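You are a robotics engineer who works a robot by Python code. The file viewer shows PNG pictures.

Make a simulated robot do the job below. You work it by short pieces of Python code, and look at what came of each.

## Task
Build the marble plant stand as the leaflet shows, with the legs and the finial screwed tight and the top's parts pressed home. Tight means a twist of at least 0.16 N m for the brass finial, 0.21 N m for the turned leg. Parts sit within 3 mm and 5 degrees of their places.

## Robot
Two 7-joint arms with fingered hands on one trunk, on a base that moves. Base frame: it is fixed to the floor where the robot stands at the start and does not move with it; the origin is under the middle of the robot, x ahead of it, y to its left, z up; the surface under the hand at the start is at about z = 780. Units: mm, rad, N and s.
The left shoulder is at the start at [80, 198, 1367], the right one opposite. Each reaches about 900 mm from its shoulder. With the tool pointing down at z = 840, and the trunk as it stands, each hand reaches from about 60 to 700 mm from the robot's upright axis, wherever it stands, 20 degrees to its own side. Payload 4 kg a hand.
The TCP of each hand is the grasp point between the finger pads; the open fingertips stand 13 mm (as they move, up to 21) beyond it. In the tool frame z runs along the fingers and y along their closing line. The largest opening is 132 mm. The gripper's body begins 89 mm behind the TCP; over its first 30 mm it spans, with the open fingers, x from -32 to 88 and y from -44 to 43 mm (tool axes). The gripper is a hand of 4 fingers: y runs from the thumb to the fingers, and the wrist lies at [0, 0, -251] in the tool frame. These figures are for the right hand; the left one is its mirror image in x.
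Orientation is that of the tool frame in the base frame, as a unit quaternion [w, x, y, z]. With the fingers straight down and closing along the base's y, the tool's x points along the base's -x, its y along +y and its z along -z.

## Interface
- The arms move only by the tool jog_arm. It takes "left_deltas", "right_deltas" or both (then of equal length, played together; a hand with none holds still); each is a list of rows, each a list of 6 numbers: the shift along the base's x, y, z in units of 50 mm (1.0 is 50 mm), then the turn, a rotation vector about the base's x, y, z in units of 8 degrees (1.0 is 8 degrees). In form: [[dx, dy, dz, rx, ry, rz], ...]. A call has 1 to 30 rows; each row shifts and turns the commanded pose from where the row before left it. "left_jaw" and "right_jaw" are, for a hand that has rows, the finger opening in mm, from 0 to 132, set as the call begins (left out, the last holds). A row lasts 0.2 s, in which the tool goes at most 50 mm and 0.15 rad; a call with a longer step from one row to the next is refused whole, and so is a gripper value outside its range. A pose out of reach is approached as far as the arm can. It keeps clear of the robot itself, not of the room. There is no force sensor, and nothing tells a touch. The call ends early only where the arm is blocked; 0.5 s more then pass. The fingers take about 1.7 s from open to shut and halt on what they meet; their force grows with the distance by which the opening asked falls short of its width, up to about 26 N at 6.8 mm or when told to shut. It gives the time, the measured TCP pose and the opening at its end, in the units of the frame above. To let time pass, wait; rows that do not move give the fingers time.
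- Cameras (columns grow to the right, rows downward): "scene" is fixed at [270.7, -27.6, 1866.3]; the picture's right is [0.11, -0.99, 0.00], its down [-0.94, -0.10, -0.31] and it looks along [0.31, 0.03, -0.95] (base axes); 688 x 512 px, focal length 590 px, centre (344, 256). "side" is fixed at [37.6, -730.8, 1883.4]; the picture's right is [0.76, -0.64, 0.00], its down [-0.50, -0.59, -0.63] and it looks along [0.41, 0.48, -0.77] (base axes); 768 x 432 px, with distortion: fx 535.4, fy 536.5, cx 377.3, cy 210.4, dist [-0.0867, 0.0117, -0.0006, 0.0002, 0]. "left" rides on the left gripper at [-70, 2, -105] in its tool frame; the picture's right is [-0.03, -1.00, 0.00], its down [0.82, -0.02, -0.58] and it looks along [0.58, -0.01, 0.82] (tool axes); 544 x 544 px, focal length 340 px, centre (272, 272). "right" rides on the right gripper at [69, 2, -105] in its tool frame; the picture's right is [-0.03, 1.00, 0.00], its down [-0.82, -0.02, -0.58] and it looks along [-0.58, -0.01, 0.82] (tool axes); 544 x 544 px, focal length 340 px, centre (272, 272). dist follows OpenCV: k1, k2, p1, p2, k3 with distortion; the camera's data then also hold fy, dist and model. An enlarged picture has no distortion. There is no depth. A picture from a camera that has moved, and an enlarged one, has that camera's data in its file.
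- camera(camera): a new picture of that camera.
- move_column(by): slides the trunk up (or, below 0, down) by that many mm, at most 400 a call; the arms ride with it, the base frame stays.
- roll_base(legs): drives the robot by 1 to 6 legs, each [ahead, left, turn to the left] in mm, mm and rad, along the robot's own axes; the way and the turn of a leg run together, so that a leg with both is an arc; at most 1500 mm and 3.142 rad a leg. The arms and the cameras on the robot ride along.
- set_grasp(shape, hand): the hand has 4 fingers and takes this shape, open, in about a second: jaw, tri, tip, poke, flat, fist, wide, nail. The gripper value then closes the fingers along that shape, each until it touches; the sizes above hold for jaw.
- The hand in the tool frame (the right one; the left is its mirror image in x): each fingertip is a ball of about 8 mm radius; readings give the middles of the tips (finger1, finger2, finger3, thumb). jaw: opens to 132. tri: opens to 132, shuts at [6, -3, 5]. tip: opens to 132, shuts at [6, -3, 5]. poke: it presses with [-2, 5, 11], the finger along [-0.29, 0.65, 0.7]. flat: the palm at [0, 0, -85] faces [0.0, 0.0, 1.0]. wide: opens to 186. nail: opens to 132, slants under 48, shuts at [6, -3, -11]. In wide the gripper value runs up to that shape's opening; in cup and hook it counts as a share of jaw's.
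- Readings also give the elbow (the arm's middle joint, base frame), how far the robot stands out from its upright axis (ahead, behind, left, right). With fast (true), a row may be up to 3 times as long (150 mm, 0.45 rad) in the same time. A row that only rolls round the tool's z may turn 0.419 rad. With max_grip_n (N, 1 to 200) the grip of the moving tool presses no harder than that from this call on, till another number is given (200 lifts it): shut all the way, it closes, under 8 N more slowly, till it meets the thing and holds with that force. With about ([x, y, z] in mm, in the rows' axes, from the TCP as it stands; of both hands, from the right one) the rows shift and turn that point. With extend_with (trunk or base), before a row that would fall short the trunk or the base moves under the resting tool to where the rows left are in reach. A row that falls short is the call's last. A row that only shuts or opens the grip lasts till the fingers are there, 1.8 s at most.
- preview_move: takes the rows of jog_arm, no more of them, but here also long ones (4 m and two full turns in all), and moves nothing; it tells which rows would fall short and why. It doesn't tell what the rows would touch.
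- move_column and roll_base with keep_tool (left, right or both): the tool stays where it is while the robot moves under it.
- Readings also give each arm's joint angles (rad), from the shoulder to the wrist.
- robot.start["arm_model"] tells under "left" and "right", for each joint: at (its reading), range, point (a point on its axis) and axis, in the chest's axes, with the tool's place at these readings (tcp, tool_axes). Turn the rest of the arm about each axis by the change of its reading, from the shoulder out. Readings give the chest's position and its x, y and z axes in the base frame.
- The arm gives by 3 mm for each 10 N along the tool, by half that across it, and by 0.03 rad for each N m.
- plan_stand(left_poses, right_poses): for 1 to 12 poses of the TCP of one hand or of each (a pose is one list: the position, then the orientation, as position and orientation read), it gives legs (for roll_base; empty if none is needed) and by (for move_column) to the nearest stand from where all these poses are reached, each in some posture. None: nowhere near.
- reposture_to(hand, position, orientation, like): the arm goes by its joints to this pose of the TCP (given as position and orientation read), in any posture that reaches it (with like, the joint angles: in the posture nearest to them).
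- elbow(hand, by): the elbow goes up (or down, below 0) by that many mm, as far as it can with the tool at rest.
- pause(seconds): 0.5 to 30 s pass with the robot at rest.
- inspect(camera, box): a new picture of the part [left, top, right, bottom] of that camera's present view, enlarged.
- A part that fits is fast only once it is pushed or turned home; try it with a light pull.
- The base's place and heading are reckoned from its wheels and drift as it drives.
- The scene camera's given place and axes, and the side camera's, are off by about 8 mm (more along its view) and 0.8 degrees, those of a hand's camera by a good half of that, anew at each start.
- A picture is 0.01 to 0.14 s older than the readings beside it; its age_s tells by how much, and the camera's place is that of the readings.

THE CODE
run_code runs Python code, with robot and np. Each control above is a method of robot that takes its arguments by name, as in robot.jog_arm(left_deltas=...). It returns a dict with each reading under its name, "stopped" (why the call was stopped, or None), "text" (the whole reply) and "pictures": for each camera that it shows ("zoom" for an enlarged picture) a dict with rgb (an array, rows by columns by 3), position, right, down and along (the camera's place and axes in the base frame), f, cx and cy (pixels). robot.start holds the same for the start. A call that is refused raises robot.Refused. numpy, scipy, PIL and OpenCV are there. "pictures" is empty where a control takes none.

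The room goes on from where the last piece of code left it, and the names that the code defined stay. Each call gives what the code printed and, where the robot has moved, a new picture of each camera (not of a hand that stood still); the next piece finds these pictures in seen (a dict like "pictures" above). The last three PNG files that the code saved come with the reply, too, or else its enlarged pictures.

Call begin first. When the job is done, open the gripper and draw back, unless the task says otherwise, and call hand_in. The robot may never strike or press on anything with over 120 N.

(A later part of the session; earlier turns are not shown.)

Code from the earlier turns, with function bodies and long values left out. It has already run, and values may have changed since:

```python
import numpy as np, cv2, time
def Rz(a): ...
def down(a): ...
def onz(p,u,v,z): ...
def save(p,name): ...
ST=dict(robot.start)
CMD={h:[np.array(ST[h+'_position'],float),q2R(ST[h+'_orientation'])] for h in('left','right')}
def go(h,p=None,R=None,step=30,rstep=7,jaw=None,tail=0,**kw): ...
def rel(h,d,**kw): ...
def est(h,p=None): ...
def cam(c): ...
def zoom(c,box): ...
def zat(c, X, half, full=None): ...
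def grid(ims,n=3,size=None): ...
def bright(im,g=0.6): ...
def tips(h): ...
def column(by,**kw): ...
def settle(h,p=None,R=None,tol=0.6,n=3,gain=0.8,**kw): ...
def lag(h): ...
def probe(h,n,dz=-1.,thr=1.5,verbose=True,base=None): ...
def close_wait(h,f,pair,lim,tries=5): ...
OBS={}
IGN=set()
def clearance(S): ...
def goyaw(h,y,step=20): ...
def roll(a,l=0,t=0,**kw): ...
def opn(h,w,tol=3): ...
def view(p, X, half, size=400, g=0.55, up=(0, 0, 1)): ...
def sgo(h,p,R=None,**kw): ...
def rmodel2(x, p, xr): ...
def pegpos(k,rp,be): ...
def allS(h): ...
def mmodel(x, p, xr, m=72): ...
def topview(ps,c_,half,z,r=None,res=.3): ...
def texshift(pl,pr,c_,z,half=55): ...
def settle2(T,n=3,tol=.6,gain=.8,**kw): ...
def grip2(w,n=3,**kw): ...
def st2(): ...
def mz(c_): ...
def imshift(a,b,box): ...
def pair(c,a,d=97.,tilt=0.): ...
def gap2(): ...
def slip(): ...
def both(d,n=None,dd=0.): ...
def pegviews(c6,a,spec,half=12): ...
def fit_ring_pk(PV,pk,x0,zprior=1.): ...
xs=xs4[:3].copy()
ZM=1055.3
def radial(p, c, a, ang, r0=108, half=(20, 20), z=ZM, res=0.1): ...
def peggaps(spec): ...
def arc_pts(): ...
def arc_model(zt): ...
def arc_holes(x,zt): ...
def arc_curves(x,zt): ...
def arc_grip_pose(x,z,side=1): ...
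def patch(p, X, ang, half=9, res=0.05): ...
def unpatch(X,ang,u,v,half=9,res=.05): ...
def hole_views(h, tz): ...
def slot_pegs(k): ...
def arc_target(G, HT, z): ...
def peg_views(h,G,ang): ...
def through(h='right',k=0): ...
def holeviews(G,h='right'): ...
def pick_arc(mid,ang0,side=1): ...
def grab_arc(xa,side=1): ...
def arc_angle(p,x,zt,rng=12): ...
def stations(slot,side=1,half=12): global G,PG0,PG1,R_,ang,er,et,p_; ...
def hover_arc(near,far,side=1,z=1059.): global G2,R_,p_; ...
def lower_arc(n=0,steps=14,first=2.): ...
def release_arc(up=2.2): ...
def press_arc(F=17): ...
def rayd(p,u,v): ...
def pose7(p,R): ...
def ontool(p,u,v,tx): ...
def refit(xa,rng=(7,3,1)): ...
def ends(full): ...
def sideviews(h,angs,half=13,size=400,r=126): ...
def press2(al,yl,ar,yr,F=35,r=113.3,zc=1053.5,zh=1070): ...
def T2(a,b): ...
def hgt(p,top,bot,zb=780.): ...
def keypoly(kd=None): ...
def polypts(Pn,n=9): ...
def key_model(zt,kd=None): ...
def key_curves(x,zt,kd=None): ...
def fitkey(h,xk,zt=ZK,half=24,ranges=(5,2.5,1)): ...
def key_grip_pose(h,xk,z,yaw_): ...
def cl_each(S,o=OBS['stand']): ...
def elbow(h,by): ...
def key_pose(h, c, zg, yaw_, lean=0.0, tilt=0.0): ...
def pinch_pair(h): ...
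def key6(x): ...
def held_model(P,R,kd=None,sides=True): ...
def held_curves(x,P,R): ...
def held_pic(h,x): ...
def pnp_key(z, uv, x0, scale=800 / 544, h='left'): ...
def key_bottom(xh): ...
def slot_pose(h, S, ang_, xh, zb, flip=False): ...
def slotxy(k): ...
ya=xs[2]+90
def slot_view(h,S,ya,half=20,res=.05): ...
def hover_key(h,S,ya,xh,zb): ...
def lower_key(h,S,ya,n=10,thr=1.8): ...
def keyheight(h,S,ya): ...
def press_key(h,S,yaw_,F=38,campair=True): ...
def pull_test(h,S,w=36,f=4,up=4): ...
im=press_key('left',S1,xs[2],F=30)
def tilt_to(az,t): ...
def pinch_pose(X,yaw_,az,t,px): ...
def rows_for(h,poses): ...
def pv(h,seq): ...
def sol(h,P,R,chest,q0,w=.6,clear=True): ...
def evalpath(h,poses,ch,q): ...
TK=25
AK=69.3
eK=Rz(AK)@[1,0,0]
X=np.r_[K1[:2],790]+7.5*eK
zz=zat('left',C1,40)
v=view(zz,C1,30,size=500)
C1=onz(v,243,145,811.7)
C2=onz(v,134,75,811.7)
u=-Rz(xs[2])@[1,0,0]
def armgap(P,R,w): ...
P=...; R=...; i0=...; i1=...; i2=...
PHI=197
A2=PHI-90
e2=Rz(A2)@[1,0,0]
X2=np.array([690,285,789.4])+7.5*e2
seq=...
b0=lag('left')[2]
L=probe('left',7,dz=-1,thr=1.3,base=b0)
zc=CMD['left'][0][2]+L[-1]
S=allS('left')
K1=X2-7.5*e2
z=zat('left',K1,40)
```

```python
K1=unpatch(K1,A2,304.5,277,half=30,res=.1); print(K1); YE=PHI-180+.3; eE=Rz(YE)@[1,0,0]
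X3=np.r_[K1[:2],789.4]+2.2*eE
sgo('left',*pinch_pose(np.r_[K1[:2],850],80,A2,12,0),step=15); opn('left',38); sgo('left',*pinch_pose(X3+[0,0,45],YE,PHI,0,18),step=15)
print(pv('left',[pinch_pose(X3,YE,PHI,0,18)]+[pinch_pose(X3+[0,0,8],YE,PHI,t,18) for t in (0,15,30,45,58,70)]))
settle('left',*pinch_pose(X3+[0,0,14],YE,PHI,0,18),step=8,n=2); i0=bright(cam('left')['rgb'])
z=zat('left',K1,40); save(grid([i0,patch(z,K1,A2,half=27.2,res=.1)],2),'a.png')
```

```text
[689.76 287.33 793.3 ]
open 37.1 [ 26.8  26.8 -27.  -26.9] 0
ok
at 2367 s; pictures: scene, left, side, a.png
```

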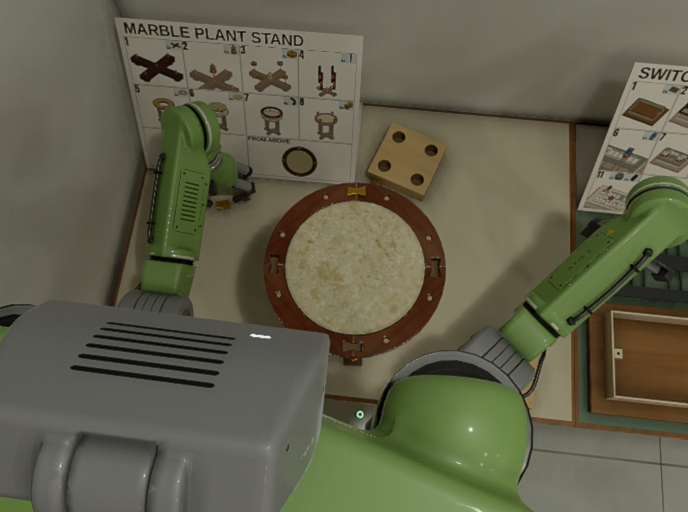

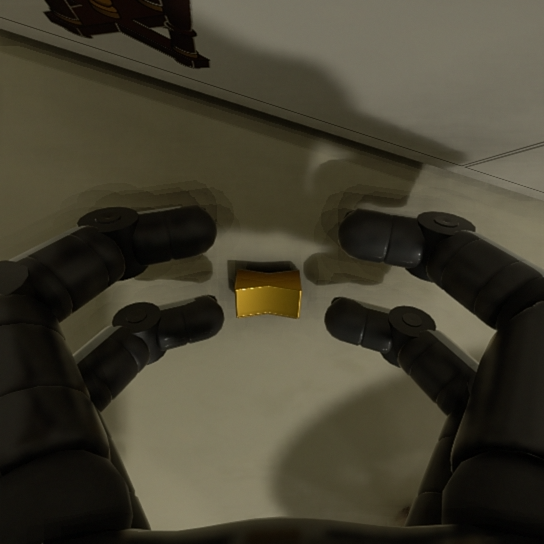

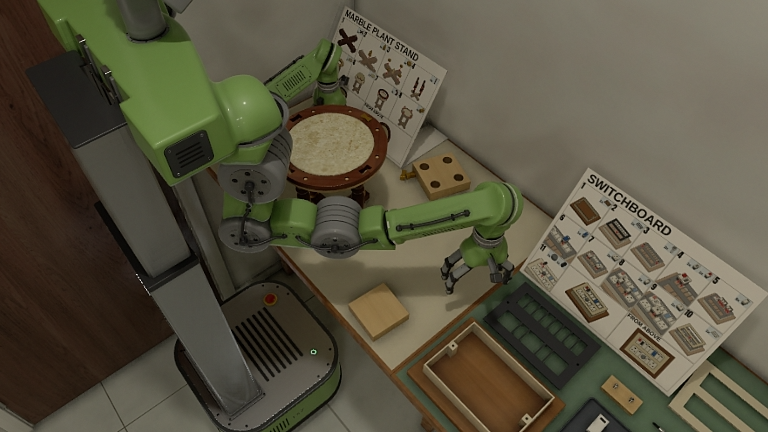

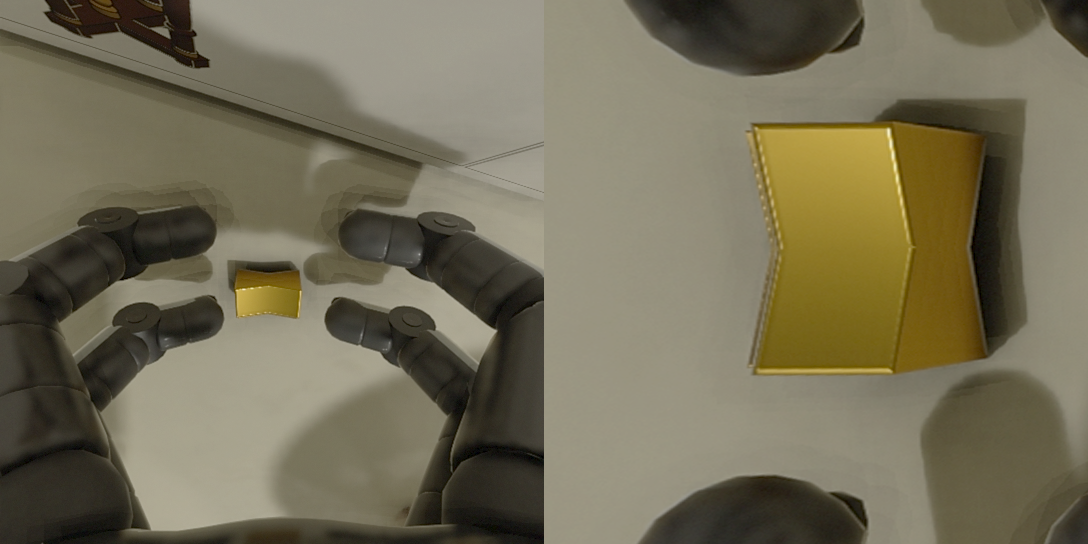

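```python
X3=X3+2.4*e2
P,R=pinch_pose(X3+[0,0,4],YE,PHI,0,18); settle('left',P,R,step=4,n=2)
b0=lag('left')[2]; L=probe('left',9,dz=-1,thr=1.6,base=b0); zc=CMD['left'][0][2]+L[-1]; ztip=zc-P[2]+X3[2]+4; print('tip z at contact',ztip)
settle('left',np.r_[P[:2],zc+.6],R,step=2,n=2); X3[2]=ztip+.6
close_wait('left',6,(1,2),45); i0=bright(cam('left')['rgb'])
rel('left',[0,0,16],step=4); ims=[i0]
for t in (17,34,51,68):
    sgo('left',*pinch_pose(X3+[0,0,16],YE,PHI,t,18),step=10,rstep=4); S=allS('left'); print(t,clearance(S),(S[16:,2]-S[16:,3]).min().round(),(S[:,1]+S[:,3]).max().round(),ST['left_joint angles'],tips('left')[1:3,1])
ims.append(bright(cam('left')['rgb'])); ims.append(view(zat('side',X3,110),X3+[-50,0,20],90,size=544)['rgb'])
save(grid(ims,3),'a.png')
```

```text
probe cmd z 775.4 [ 0.3  0.7  0.9  0.2 -0.1  0.8  1.7]
tip z at contact 788.1314698597845
gap 37.9 7.9 [3.6, 19.2, -18.7, -7.9]
gap 37.9 7.9 [3.6, 19.2, -18.7, -7.9]
17 (89.0, 'stand', 35) 852.0 359.0 [-0.07, -0.489, 1.143, 1.251, 2.384, 1.988, -1.894] [ 19.2 -18.7]
34 (71.8, 'stand', 19) 847.0 368.0 [-0.143, -0.656, 1.007, 1.534, 2.436, 1.597, -1.63] [ 19.2 -18.7]
51 (54.7, 'stand', 19) 832.0 380.0 [-0.239, -0.745, 0.829, 1.691, 2.353, 1.183, -1.281] [ 19.2 -18.7]
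68 (60.7, 'leg1', 19) 809.0 390.0 [-0.328, -0.742, 0.604, 1.742, 2.014, 0.833, -0.756] [ 19.2 -18.7]
at 2394 s; pictures: scene, left, side, a.png
```

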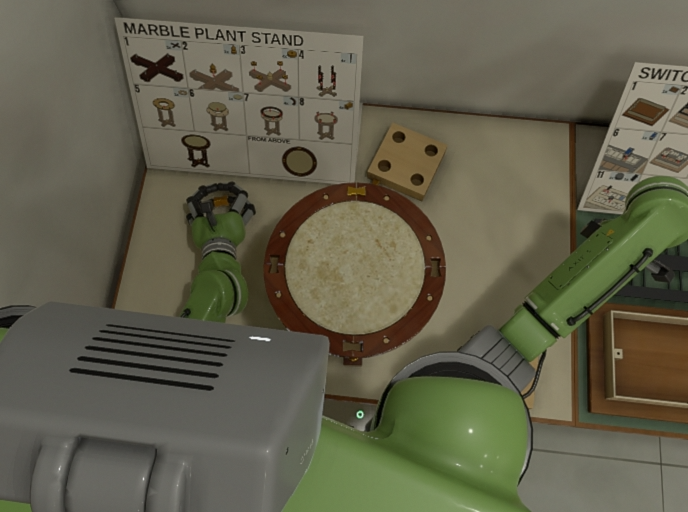

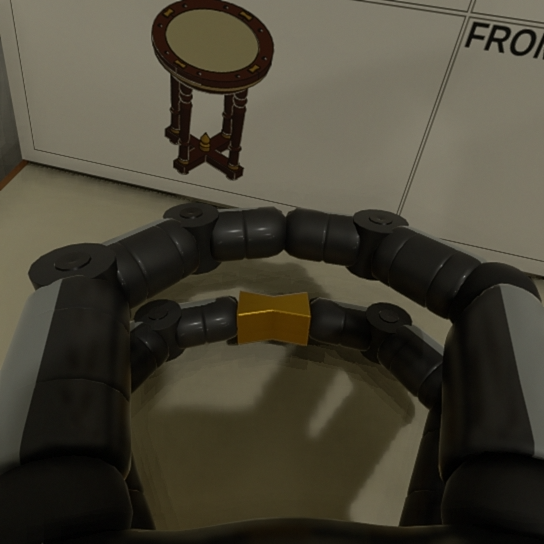

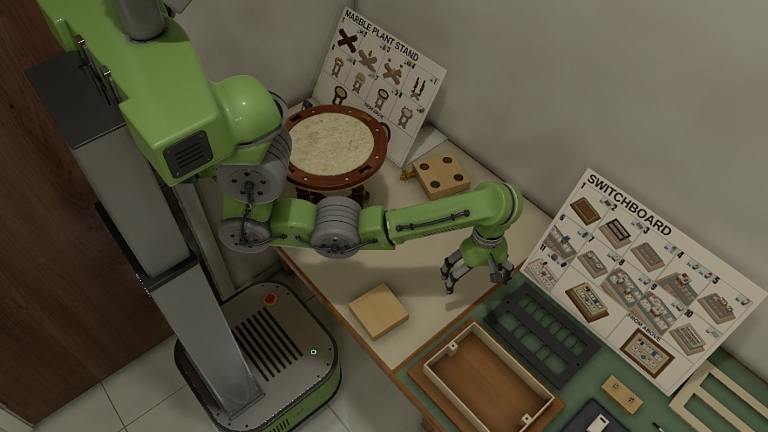

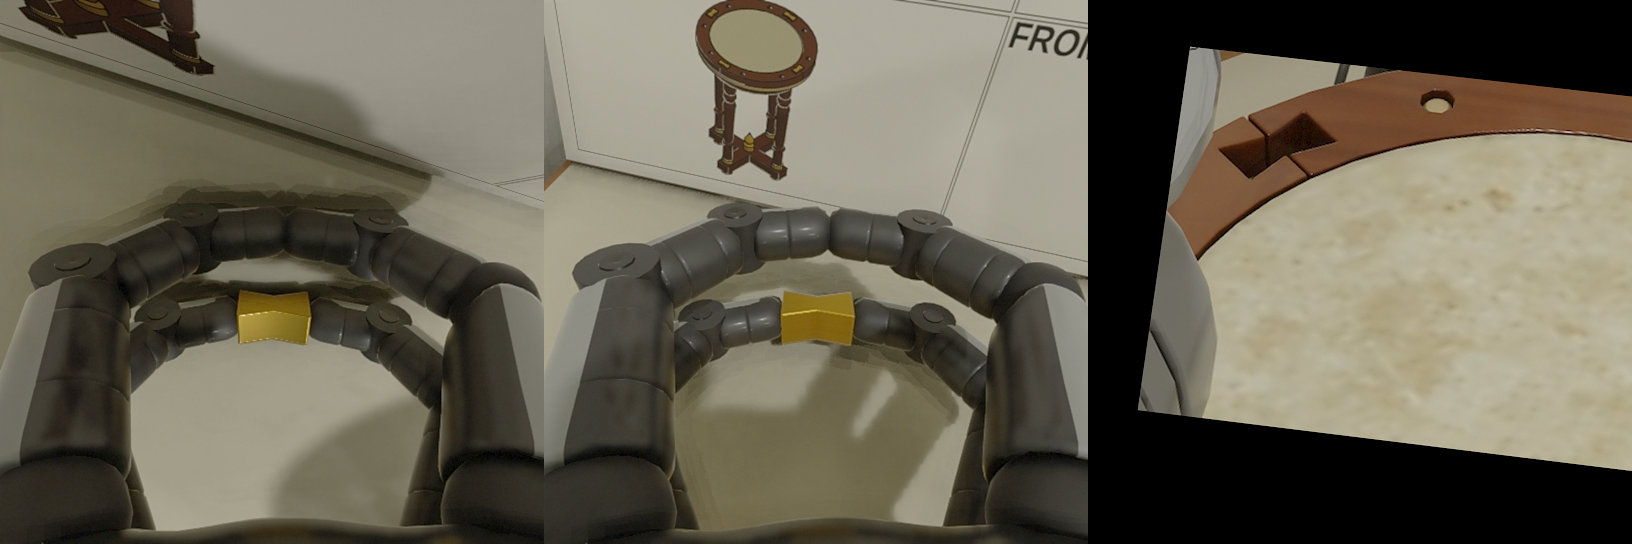

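```python
zl=zoom('left',[120,0,310,190])
P,R=pinch_pose(np.r_[X3[:2],796.5],YE,PHI,72,18); settle('left',P,R,step=3,n=2)
b0=lag('left')[2]; L=probe('left',9,dz=-1,thr=1.3,base=b0); zc=CMD['left'][0][2]+L[-1]; print('tip z at contact',zc-P[2]+796.5, lag('left'))
rel('left',[0,0,L[-1]-b0]); i0=bright(cam('left')['rgb']); opn('left',40); i1=bright(cam('left')['rgb'])
rel('left',[0,0,30],step=6)
for t in (50,25,0): sgo('left',*pinch_pose(np.r_[X3[:2],835],YE,PHI,t,18),step=12,rstep=5)
save(grid([i0,i1,bright(zl['rgb'])],3),'a.png')
```

```text
probe cmd z 804.2 [-1.2 -0.2 -1.   0.2  0.1  0.8]
tip z at contact 791.327320629994 [-0.44 -0.27  0.82 -0.09 -0.4  -0.19]
open 39.8 [ 28.3  28.2 -29.  -28.1] 0
at 2419 s; pictures: scene, left, side, a.png
```

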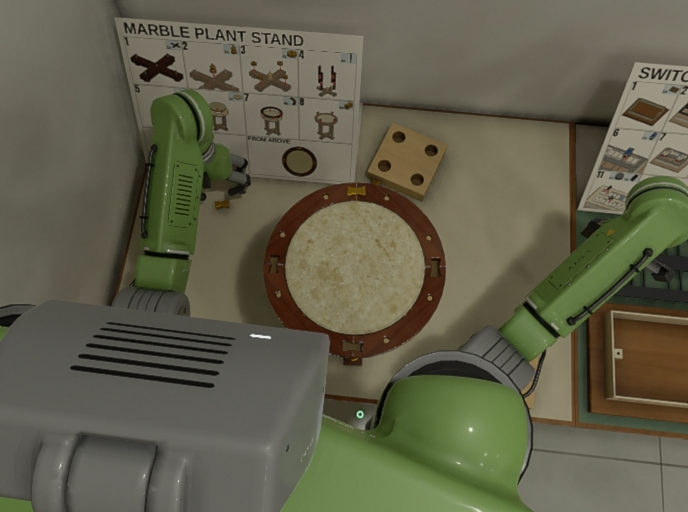

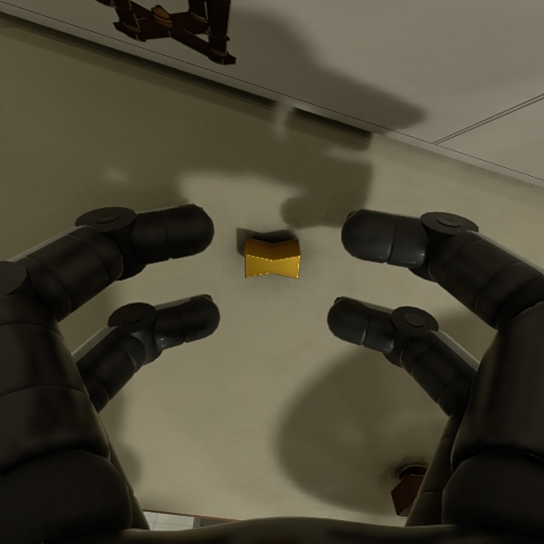

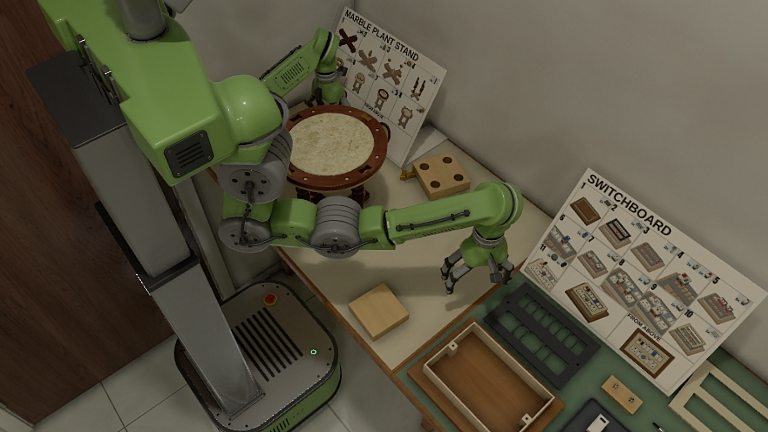

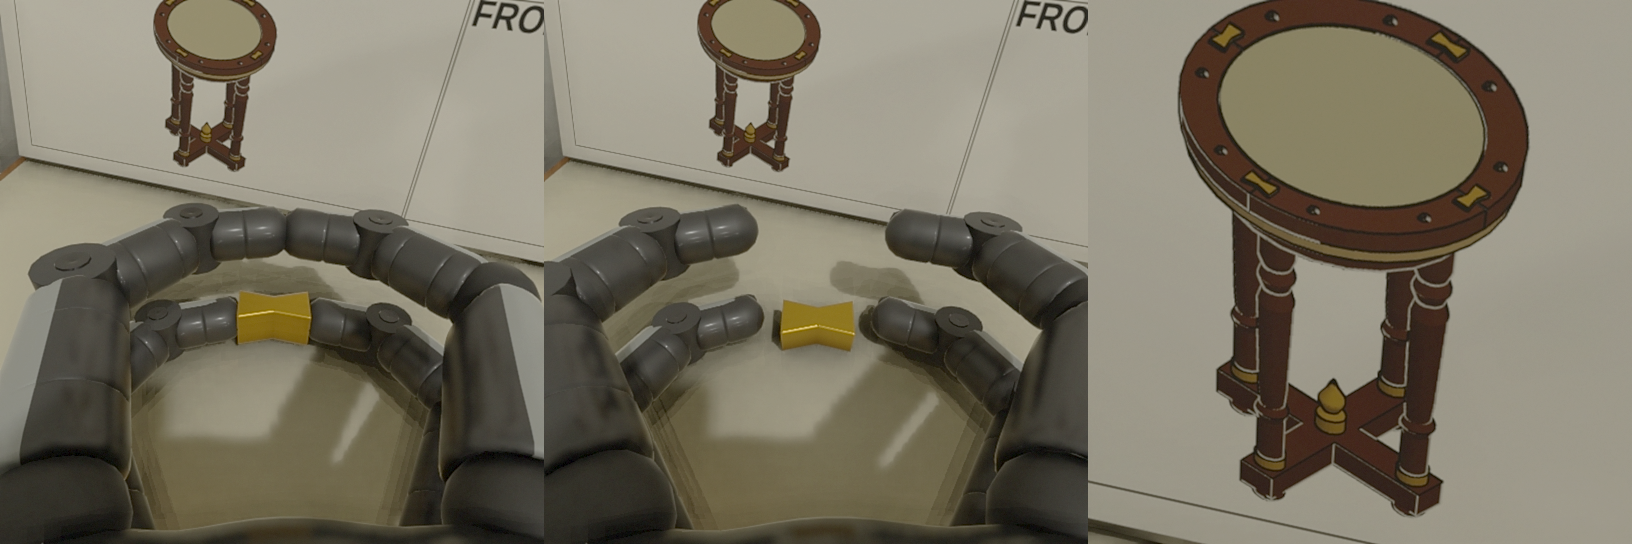

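```python
def pick_key(h,xk,yaw_,up=3.,zapp=822,lean=0):
    opn(h,26); sgo(h,*key_pose(h,xk,zapp+15,yaw_,lean),step=15); settle(h,n=1)
    xk,i0=fitkey(h,xk,ranges=(8,4,2,1)); d=(xk[2]-yaw_+90)%180-90; yaw_=yaw_+d
    settle(h,*key_pose(h,xk,808,yaw_,lean),step=8,n=2); xk,i0=fitkey(h,xk,ranges=(3,1.5,1)); d=(xk[2]-yaw_+90)%180-90; yaw_=yaw_+d
    P,R=key_pose(h,xk,793,yaw_,lean); settle(h,P,R,step=5,n=2)
    b0=lag(h)[2]; L=probe(h,9,dz=-1,thr=1.6,base=b0); zc=CMD[h][0][2]+L[-1]; print('tip z at contact',zc-P[2]+793)
    settle(h,np.r_[P[:2],zc+up],R,step=2,n=2); close_wait(h,5,(0,3),26); rel(h,[0,0,25],step=5); settle(h,n=1); print(tips(h)[[0,3]].ravel())
    s_=18 if h=='right' else -18; z=held_pic(h,[s_,0,-13]); return z,i0
sgo('left',*key_pose('left',K1,850,60),step=15)
z,i0=pick_key('left',np.r_[K1[:2]+[0,1],107.],107.)
save(grid([bright(z['rgb']),i0],2,size=800),'a.png')
```

```text
open 25.5 [ 21.9  21.2 -20.5 -21. ] 0
fit [689.79 290.27 108.19] n [54] of 54 med 0.18 inl 0.72
fit [689.24 290.07 105.3 ] n [50] of 54 med 0.09 inl 0.94
probe cmd z 775.0 [ 0.7  0.   0.  -0.5  0.6  1.5  1.6]
tip z at contact 787.5765470769362
gap 21.7 2.6 [9.3, 7.0, -6.4, -12.4]
gap 21.7 2.6 [9.3, 7.0, -6.4, -12.4]
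[-18.3   9.3 -10.1 -17.8 -12.4 -11.8]
at 2440 s; pictures: scene, left, side, a.png
```

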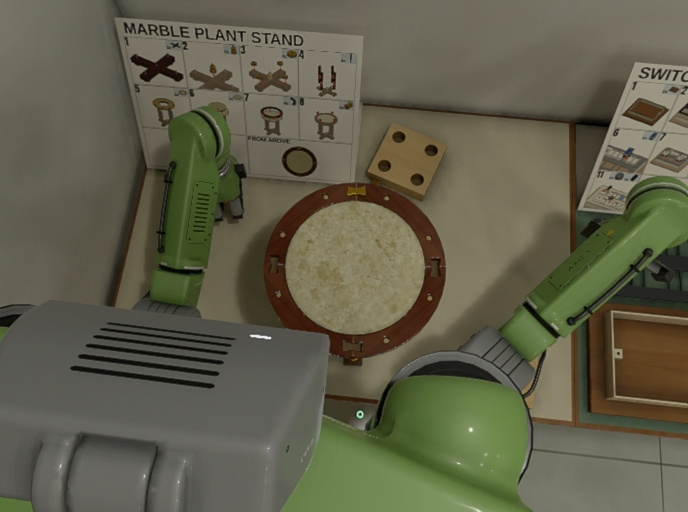

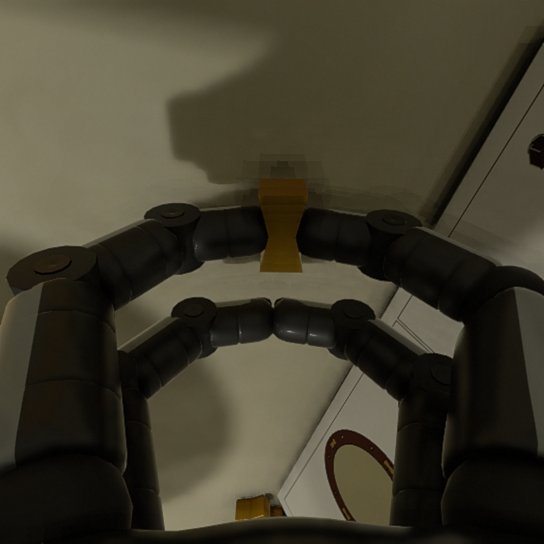

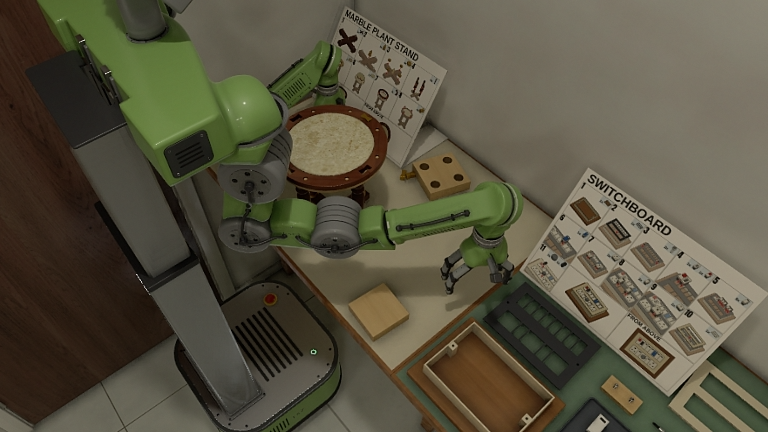

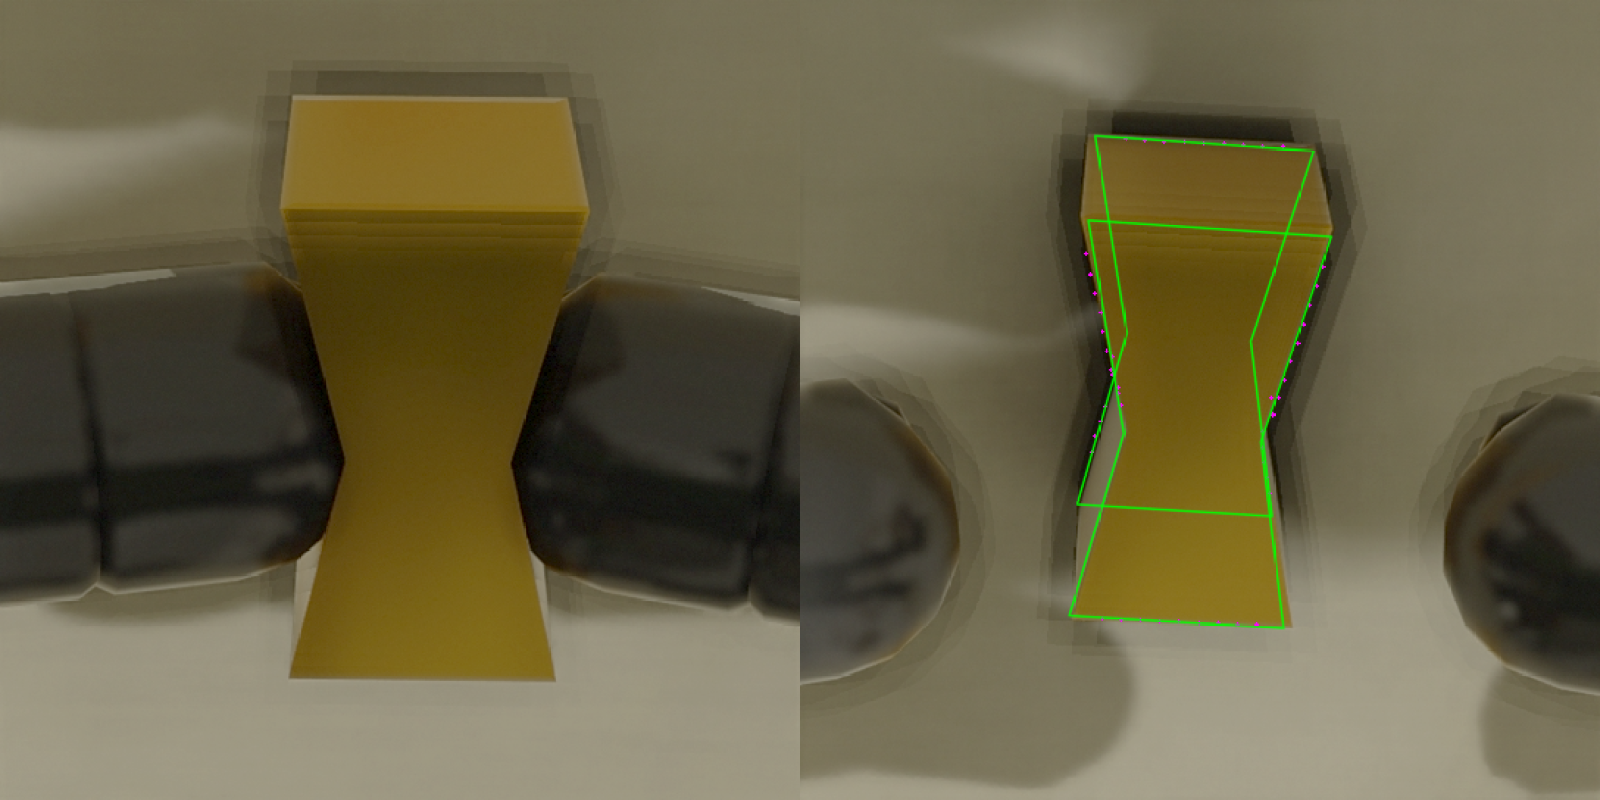

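```python
xh=pnp_key(z,[(293,94),(568,98),(280,208),(589,211),(344,461),(511,463),(289,680),(557,683)],np.array([-18,-1.3,-14.,0,0,0]))
print(key_bottom(xh)[0])
sgo('left',[690,250,880],down(140),step=15); column(1433-ST['chest position'][2]); roll(-165,-75)
print(est('left')[0],est('right')[0])
def look_slot(h,k,ya,xh):
    S0=slotxy(k); IGN.update(OBS)
    try:
        p_,R_=slot_pose(h,S0,ya,xh,ZM+22); go(h,np.r_[CMD[h][0][:2],max(1080,CMD[h][0][2])],None); goyaw(h,ya); sgo(h,p_+[0,0,3],R_,step=20); settle(h,p_-(1 if h=='left' else -1)*(Rz(ya)@[14,0,0]),R_,n=2)
    finally: IGN.clear()
    return S0,slot_view(h,S0,ya)[0]
ya=xs[2]+180; S0,im=look_slot('left',1,ya,xh); save(im,'a.png')
```

```text
held [-18.9   -1.16 -15.88   1.25   0.8   -1.12] res px 1.8
[-18.68  -1.5    0.01]
chest [213.9, 89.1, 1427.8] []
GUARD roll left (8.5, 'stand', 13)
Traceback (most recent call last):
  File "code272", line 3, in <module>
    sgo('left',[690,250,880],down(140),step=15); column(1433-ST['chest position'][2]); roll(-165,-75)
                                                                                       ~~~~^^^^^^^^^^
MoveFail
at 2445 s; pictures: scene, right, left, side
```

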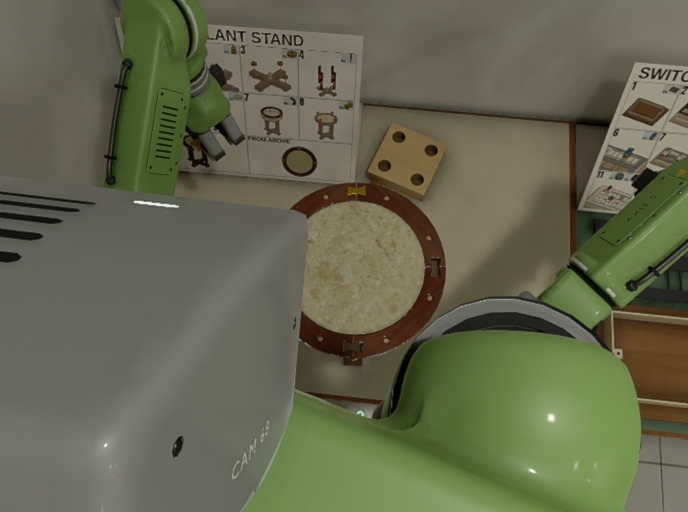

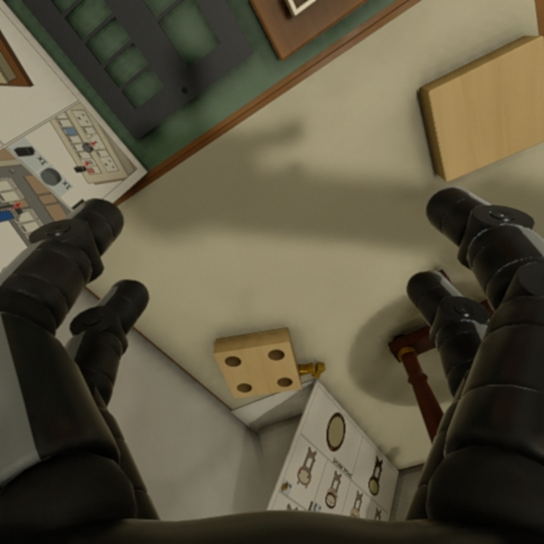

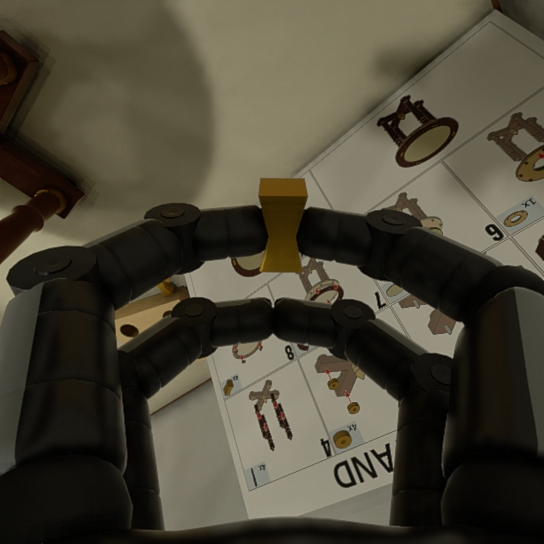

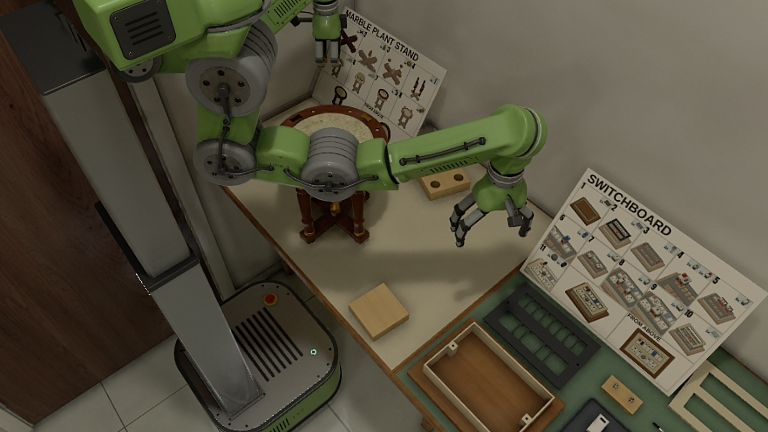

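```python
sgo('left',[680,320,1078],None); sgo('right',[640,-230,1075],None); roll(-165,-75)
print(est('left')[0],est('right')[0])
def look_slot(h,k,ya,xh):
    S0=slotxy(k); IGN.update(OBS)
    try:
        p_,R_=slot_pose(h,S0,ya,xh,ZM+22); go(h,np.r_[CMD[h][0][:2],max(1080,CMD[h][0][2])],None); goyaw(h,ya); sgo(h,p_+[0,0,3],R_,step=20); settle(h,p_-(1 if h=='left' else -1)*(Rz(ya)@[14,0,0]),R_,n=2)
    finally: IGN.clear()
    return S0,slot_view(h,S0,ya)[0]
ya=xs[2]+180; S0,im=look_slot('left',1,ya,xh); save(im,'a.png')
```

```text
base [51.7, 8.6, 0.028] []
[ 519.13  238.14 1079.05] [ 476.63 -311.87 1076.16]
at 2457 s; pictures: scene, right, left, side, a.png
```

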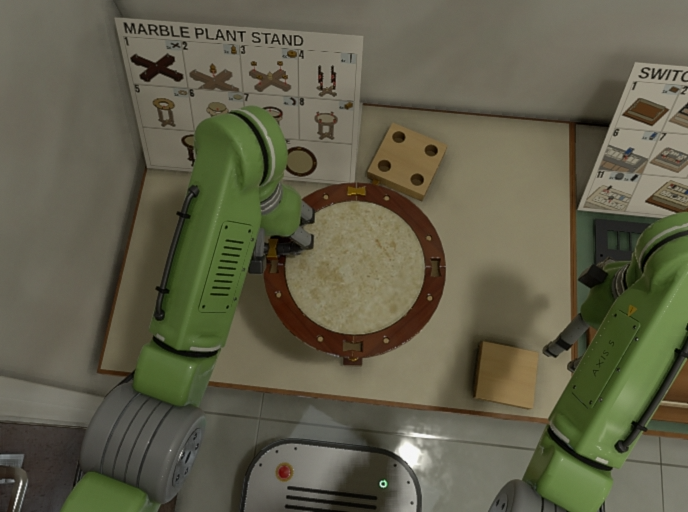

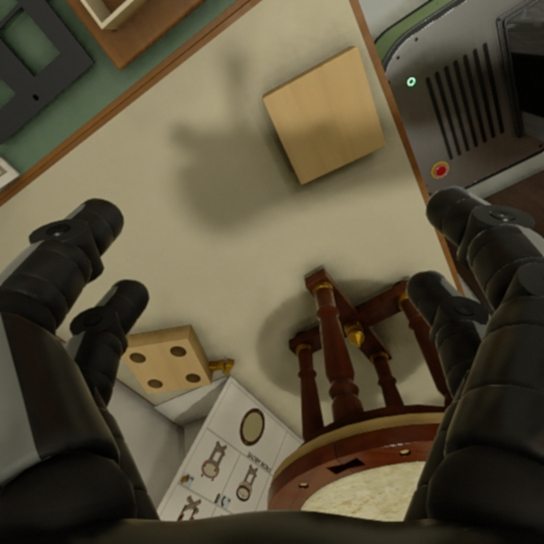

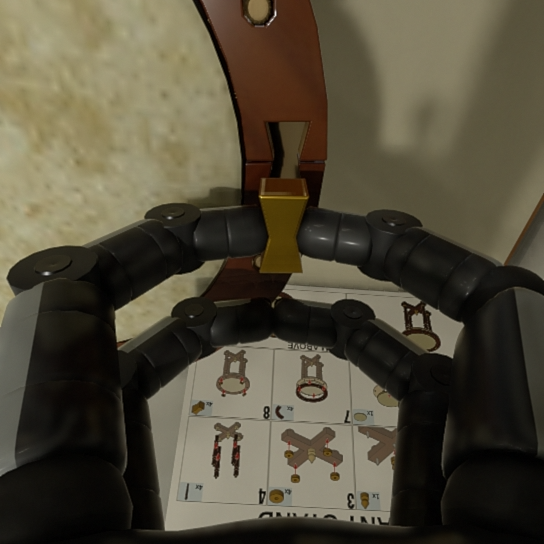

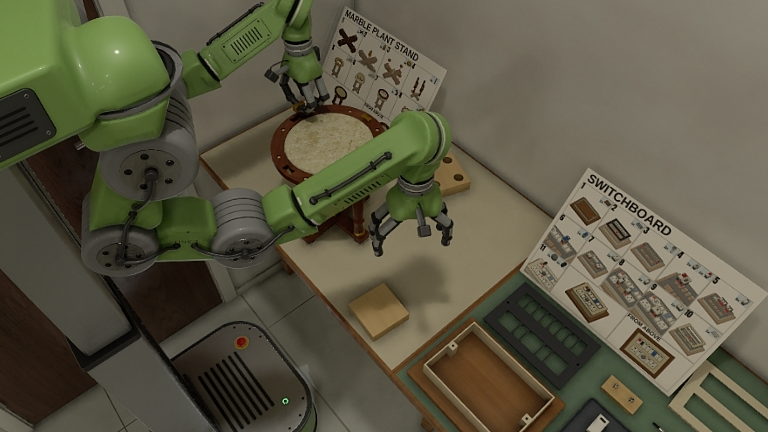

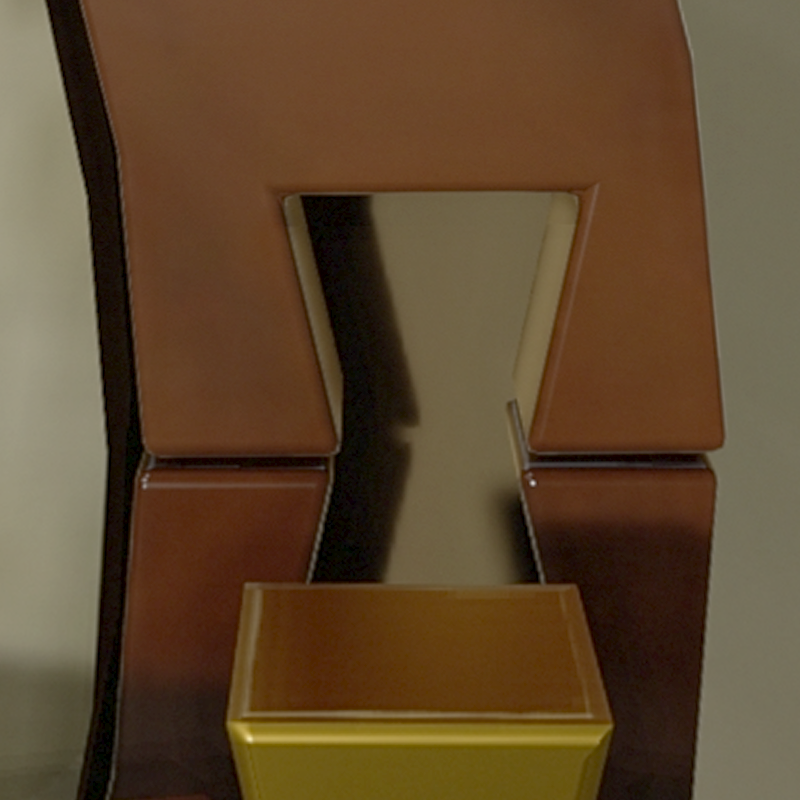

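```python
S1=unpatch(S0,ya,430,460,half=20); SL={1:S1}
save(hover_key('left',S1,ya,xh,ZM+2.),'a.png')
```

```text
key bottom [ 507.91  122.45 1057.88] slot [ 507.84  122.6  1055.3 ]
at 2460 s; pictures: scene, left, side, a.png
```

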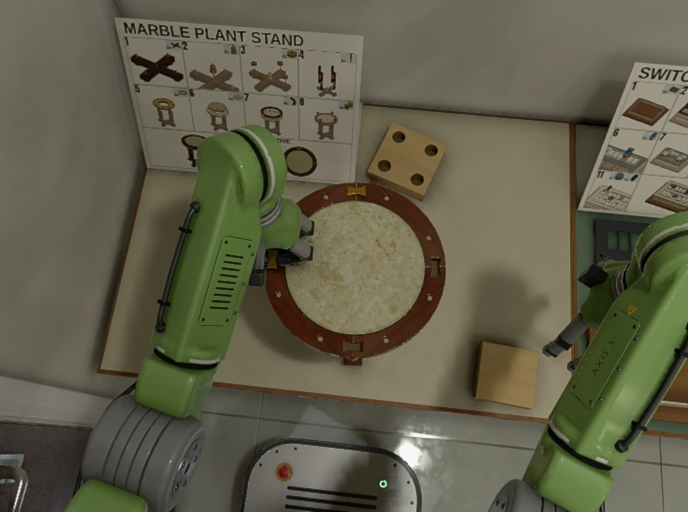

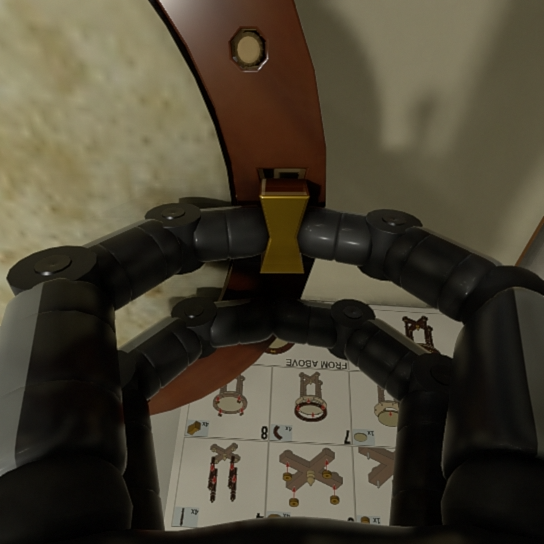

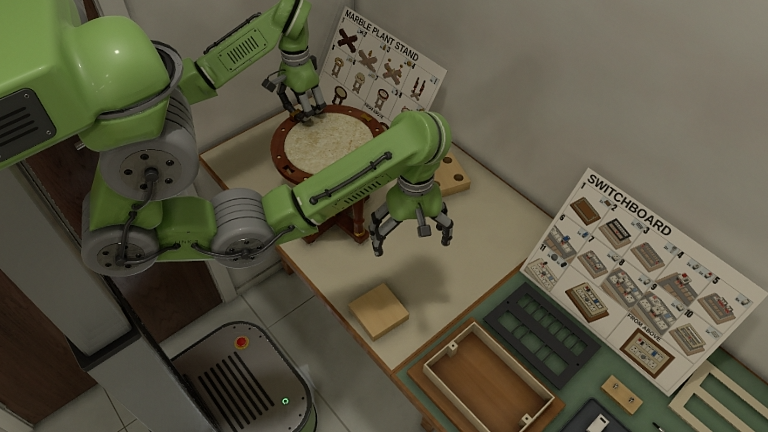

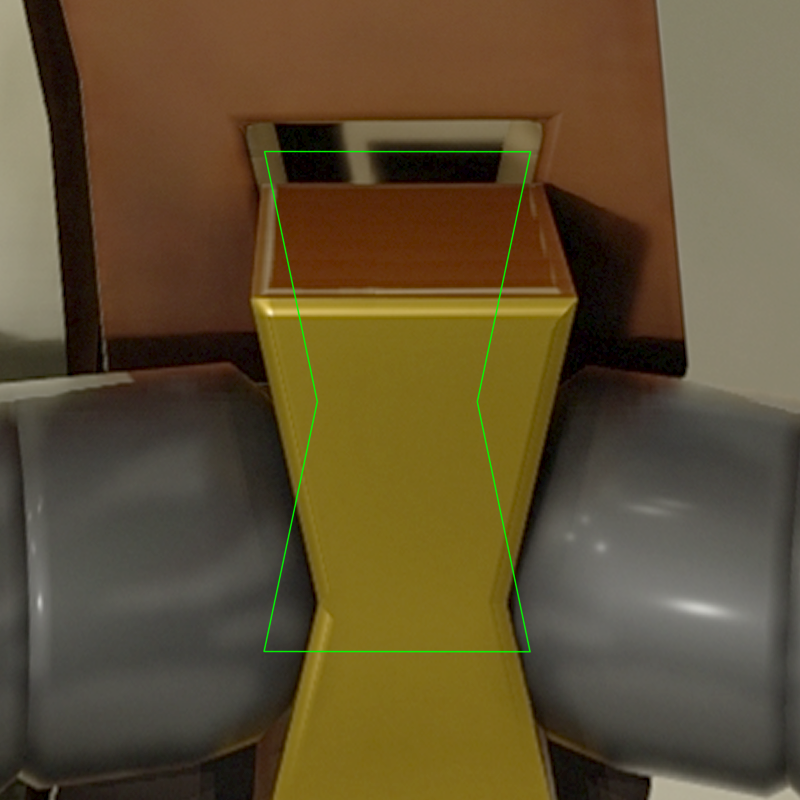

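```python
rel('left',Rz(ya)@[.65,.2,0]); save(lower_key('left',S1,ya),'a.png')
```

```text
[[ 1.   0.7 -0.  -0.5 -0.6]
 [ 0.   0.7  1.   1.5  2.4]] [-0.61 -0.04  2.36 -0.01  0.03 -0.03]
at 2463 s; pictures: scene, left, side, a.png
```

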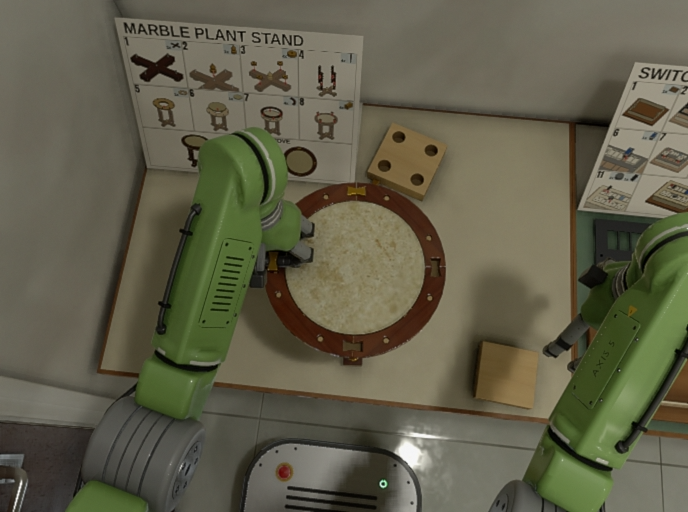

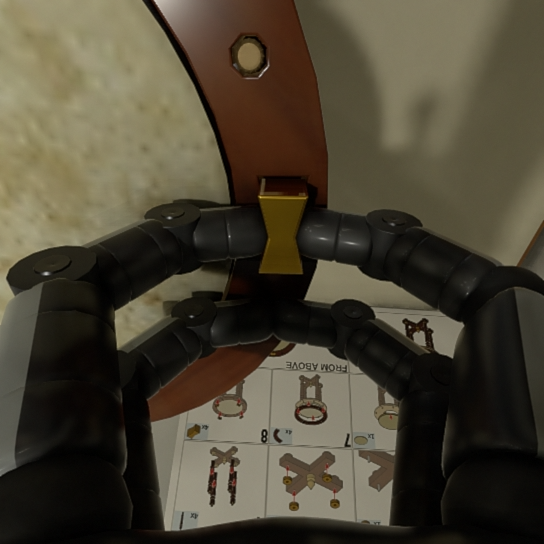

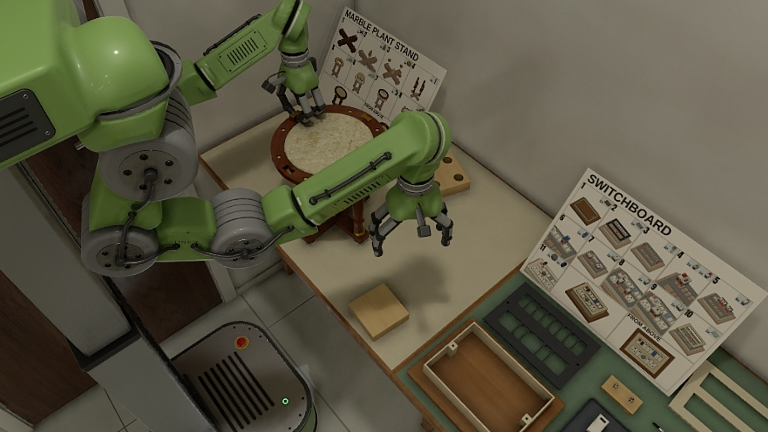

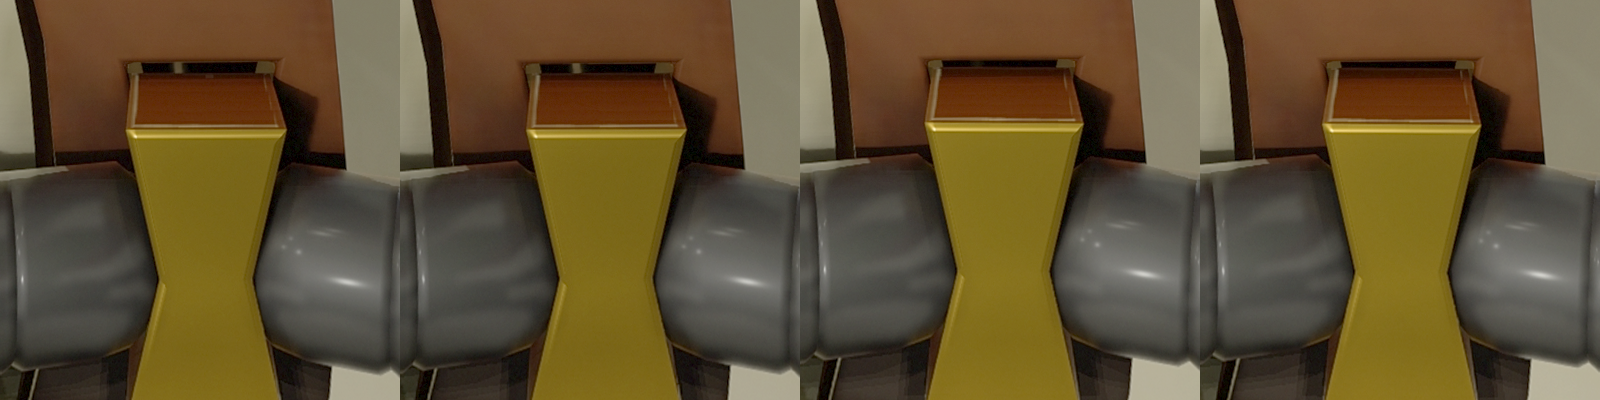

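```python
def release_key(h,S,ya,up=1.5):
    rel(h,[0,0,up]); print(lag(h)); i0=slot_view(h,S,ya,res=.1)[0]
    opn(h,30); i2=slot_view(h,S,ya,res=.1)[0]; return grid([i0,i2],2)
save(release_key('left',S1,ya),'a.png')
```

```text
[-0.74 -0.46  1.07 -0.03  0.13 -0.07]
open 30.4 [ 22.8  22.2 -22.5 -22.7] 0
at 2465 s; pictures: scene, left, side, a.png
```

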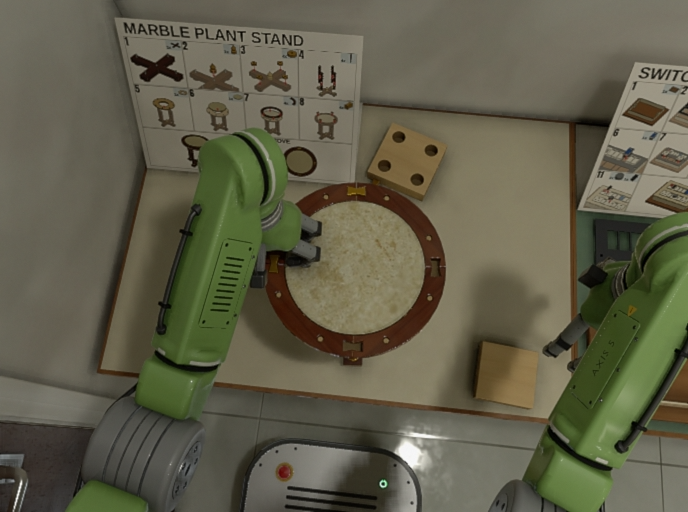

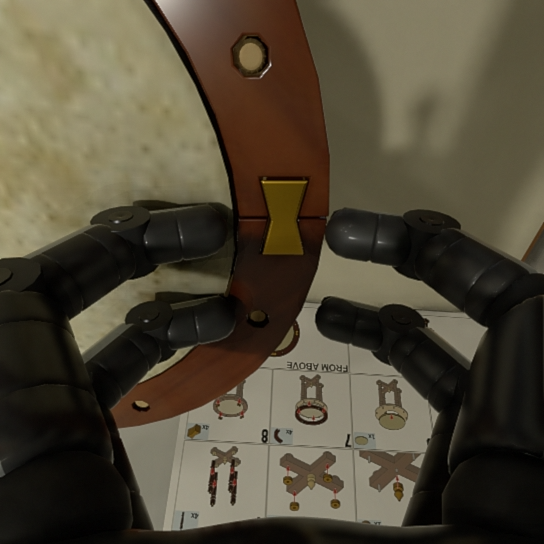

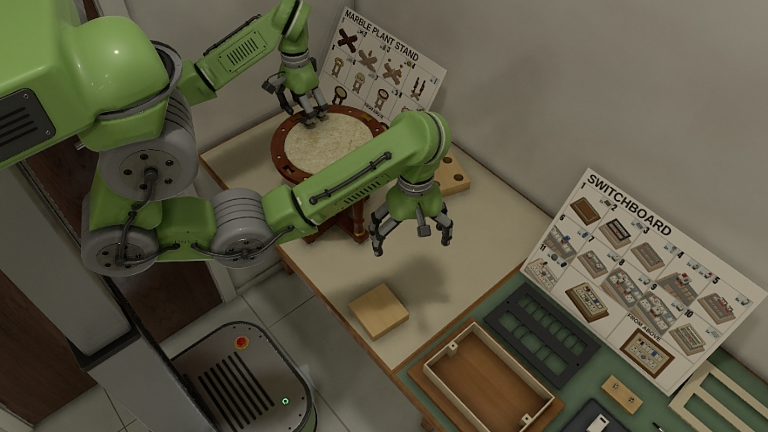

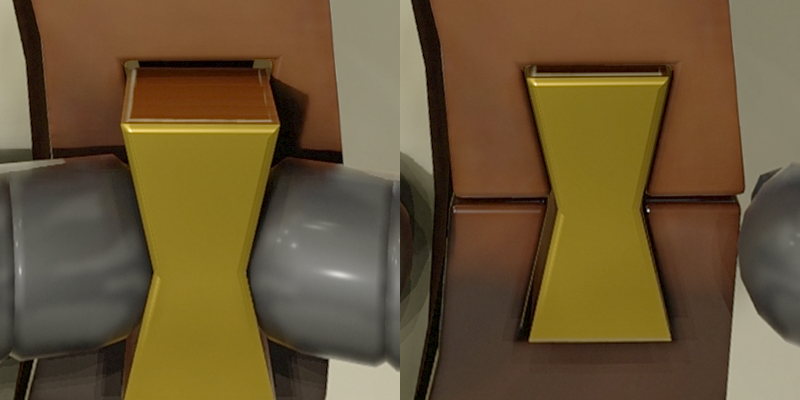

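```python
def finish_key(h,S,yaw_):
    a_=press_key(h,S,yaw_); b_=pull_test(h,S)
    IGN.update(OBS); rel(h,[0,0,-3]); opn(h,42); IGN.clear()
    c_=press_key(h,S,yaw_,F=32)
    return grid([b_[:,i*400:(i+1)*400] for i in range(4)]+[a_[:,:400],a_[:,400:],c_[:,400:]],4)
save(finish_key('left',S1,xs[2]+90),'a.png')
```

```text
z [1061.2 1059.  1057.5 1055.4 1055.  1055.4 1055.  1054.8 1055.4 1055.3 1054.9 1053.8 1053.7 1054. ] 
lag [ 0.7  0.  -0.  -0.6  0.5  2.4  3.5  4.8  6.9  8.3  9.4  9.8 11.2 13. ] end [ 1.04 -0.29 13.03  0.25 -0.47  0.27] tips [  3.9 -13.6   5.3 -11.1  -4.8 -11.   -5.2 -12.7]
open 27.3 [ 22.3  23.4 -22.5 -23.3] 0
open 33.5 [ 25.2  25.6 -26.1 -25.9] 0
probe cmd z 1053.5 [-0.6 -0.3 -0.3  0.7]
contact 1054.209115137805
gap 35.4 9.0 [20.3, 6.2, -6.0, -15.1]
gap 33.6 9.0 [18.5, 6.2, -6.0, -15.1]
[ 1.09  0.33 -1.15  0.06 -0.15  0.1 ] [-18.   18.5  -9.8 -17.7 -15.1 -11.2]
[-0.6   0.91  0.31  0.07 -0.29  0.09] [-17.3  13.9 -12.9 -18.5 -12.5 -12.5]
open 41.8 [ 28.3  29.1 -29.2 -28.7] 0
z [1061.6 1058.4 1057.1 1056.  1055.9 1055.6 1054.8 1054.2 1054.1 1054.2 1053.6 1054. ] 
lag [ 1.1 -0.6 -0.4 -0.   1.4  2.6  3.3  4.2  5.6  7.2  8.1 10. ] end [ 0.5   0.17 10.02  0.09 -0.5  -0.2 ] tips [  4.8 -12.8   5.1 -11.   -5.1 -11.3  -6.4 -13.9]
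open 27.7 [ 22.8  23.3 -22.7 -23.5] 0
at 2511 s; pictures: scene, left, side, a.png
```

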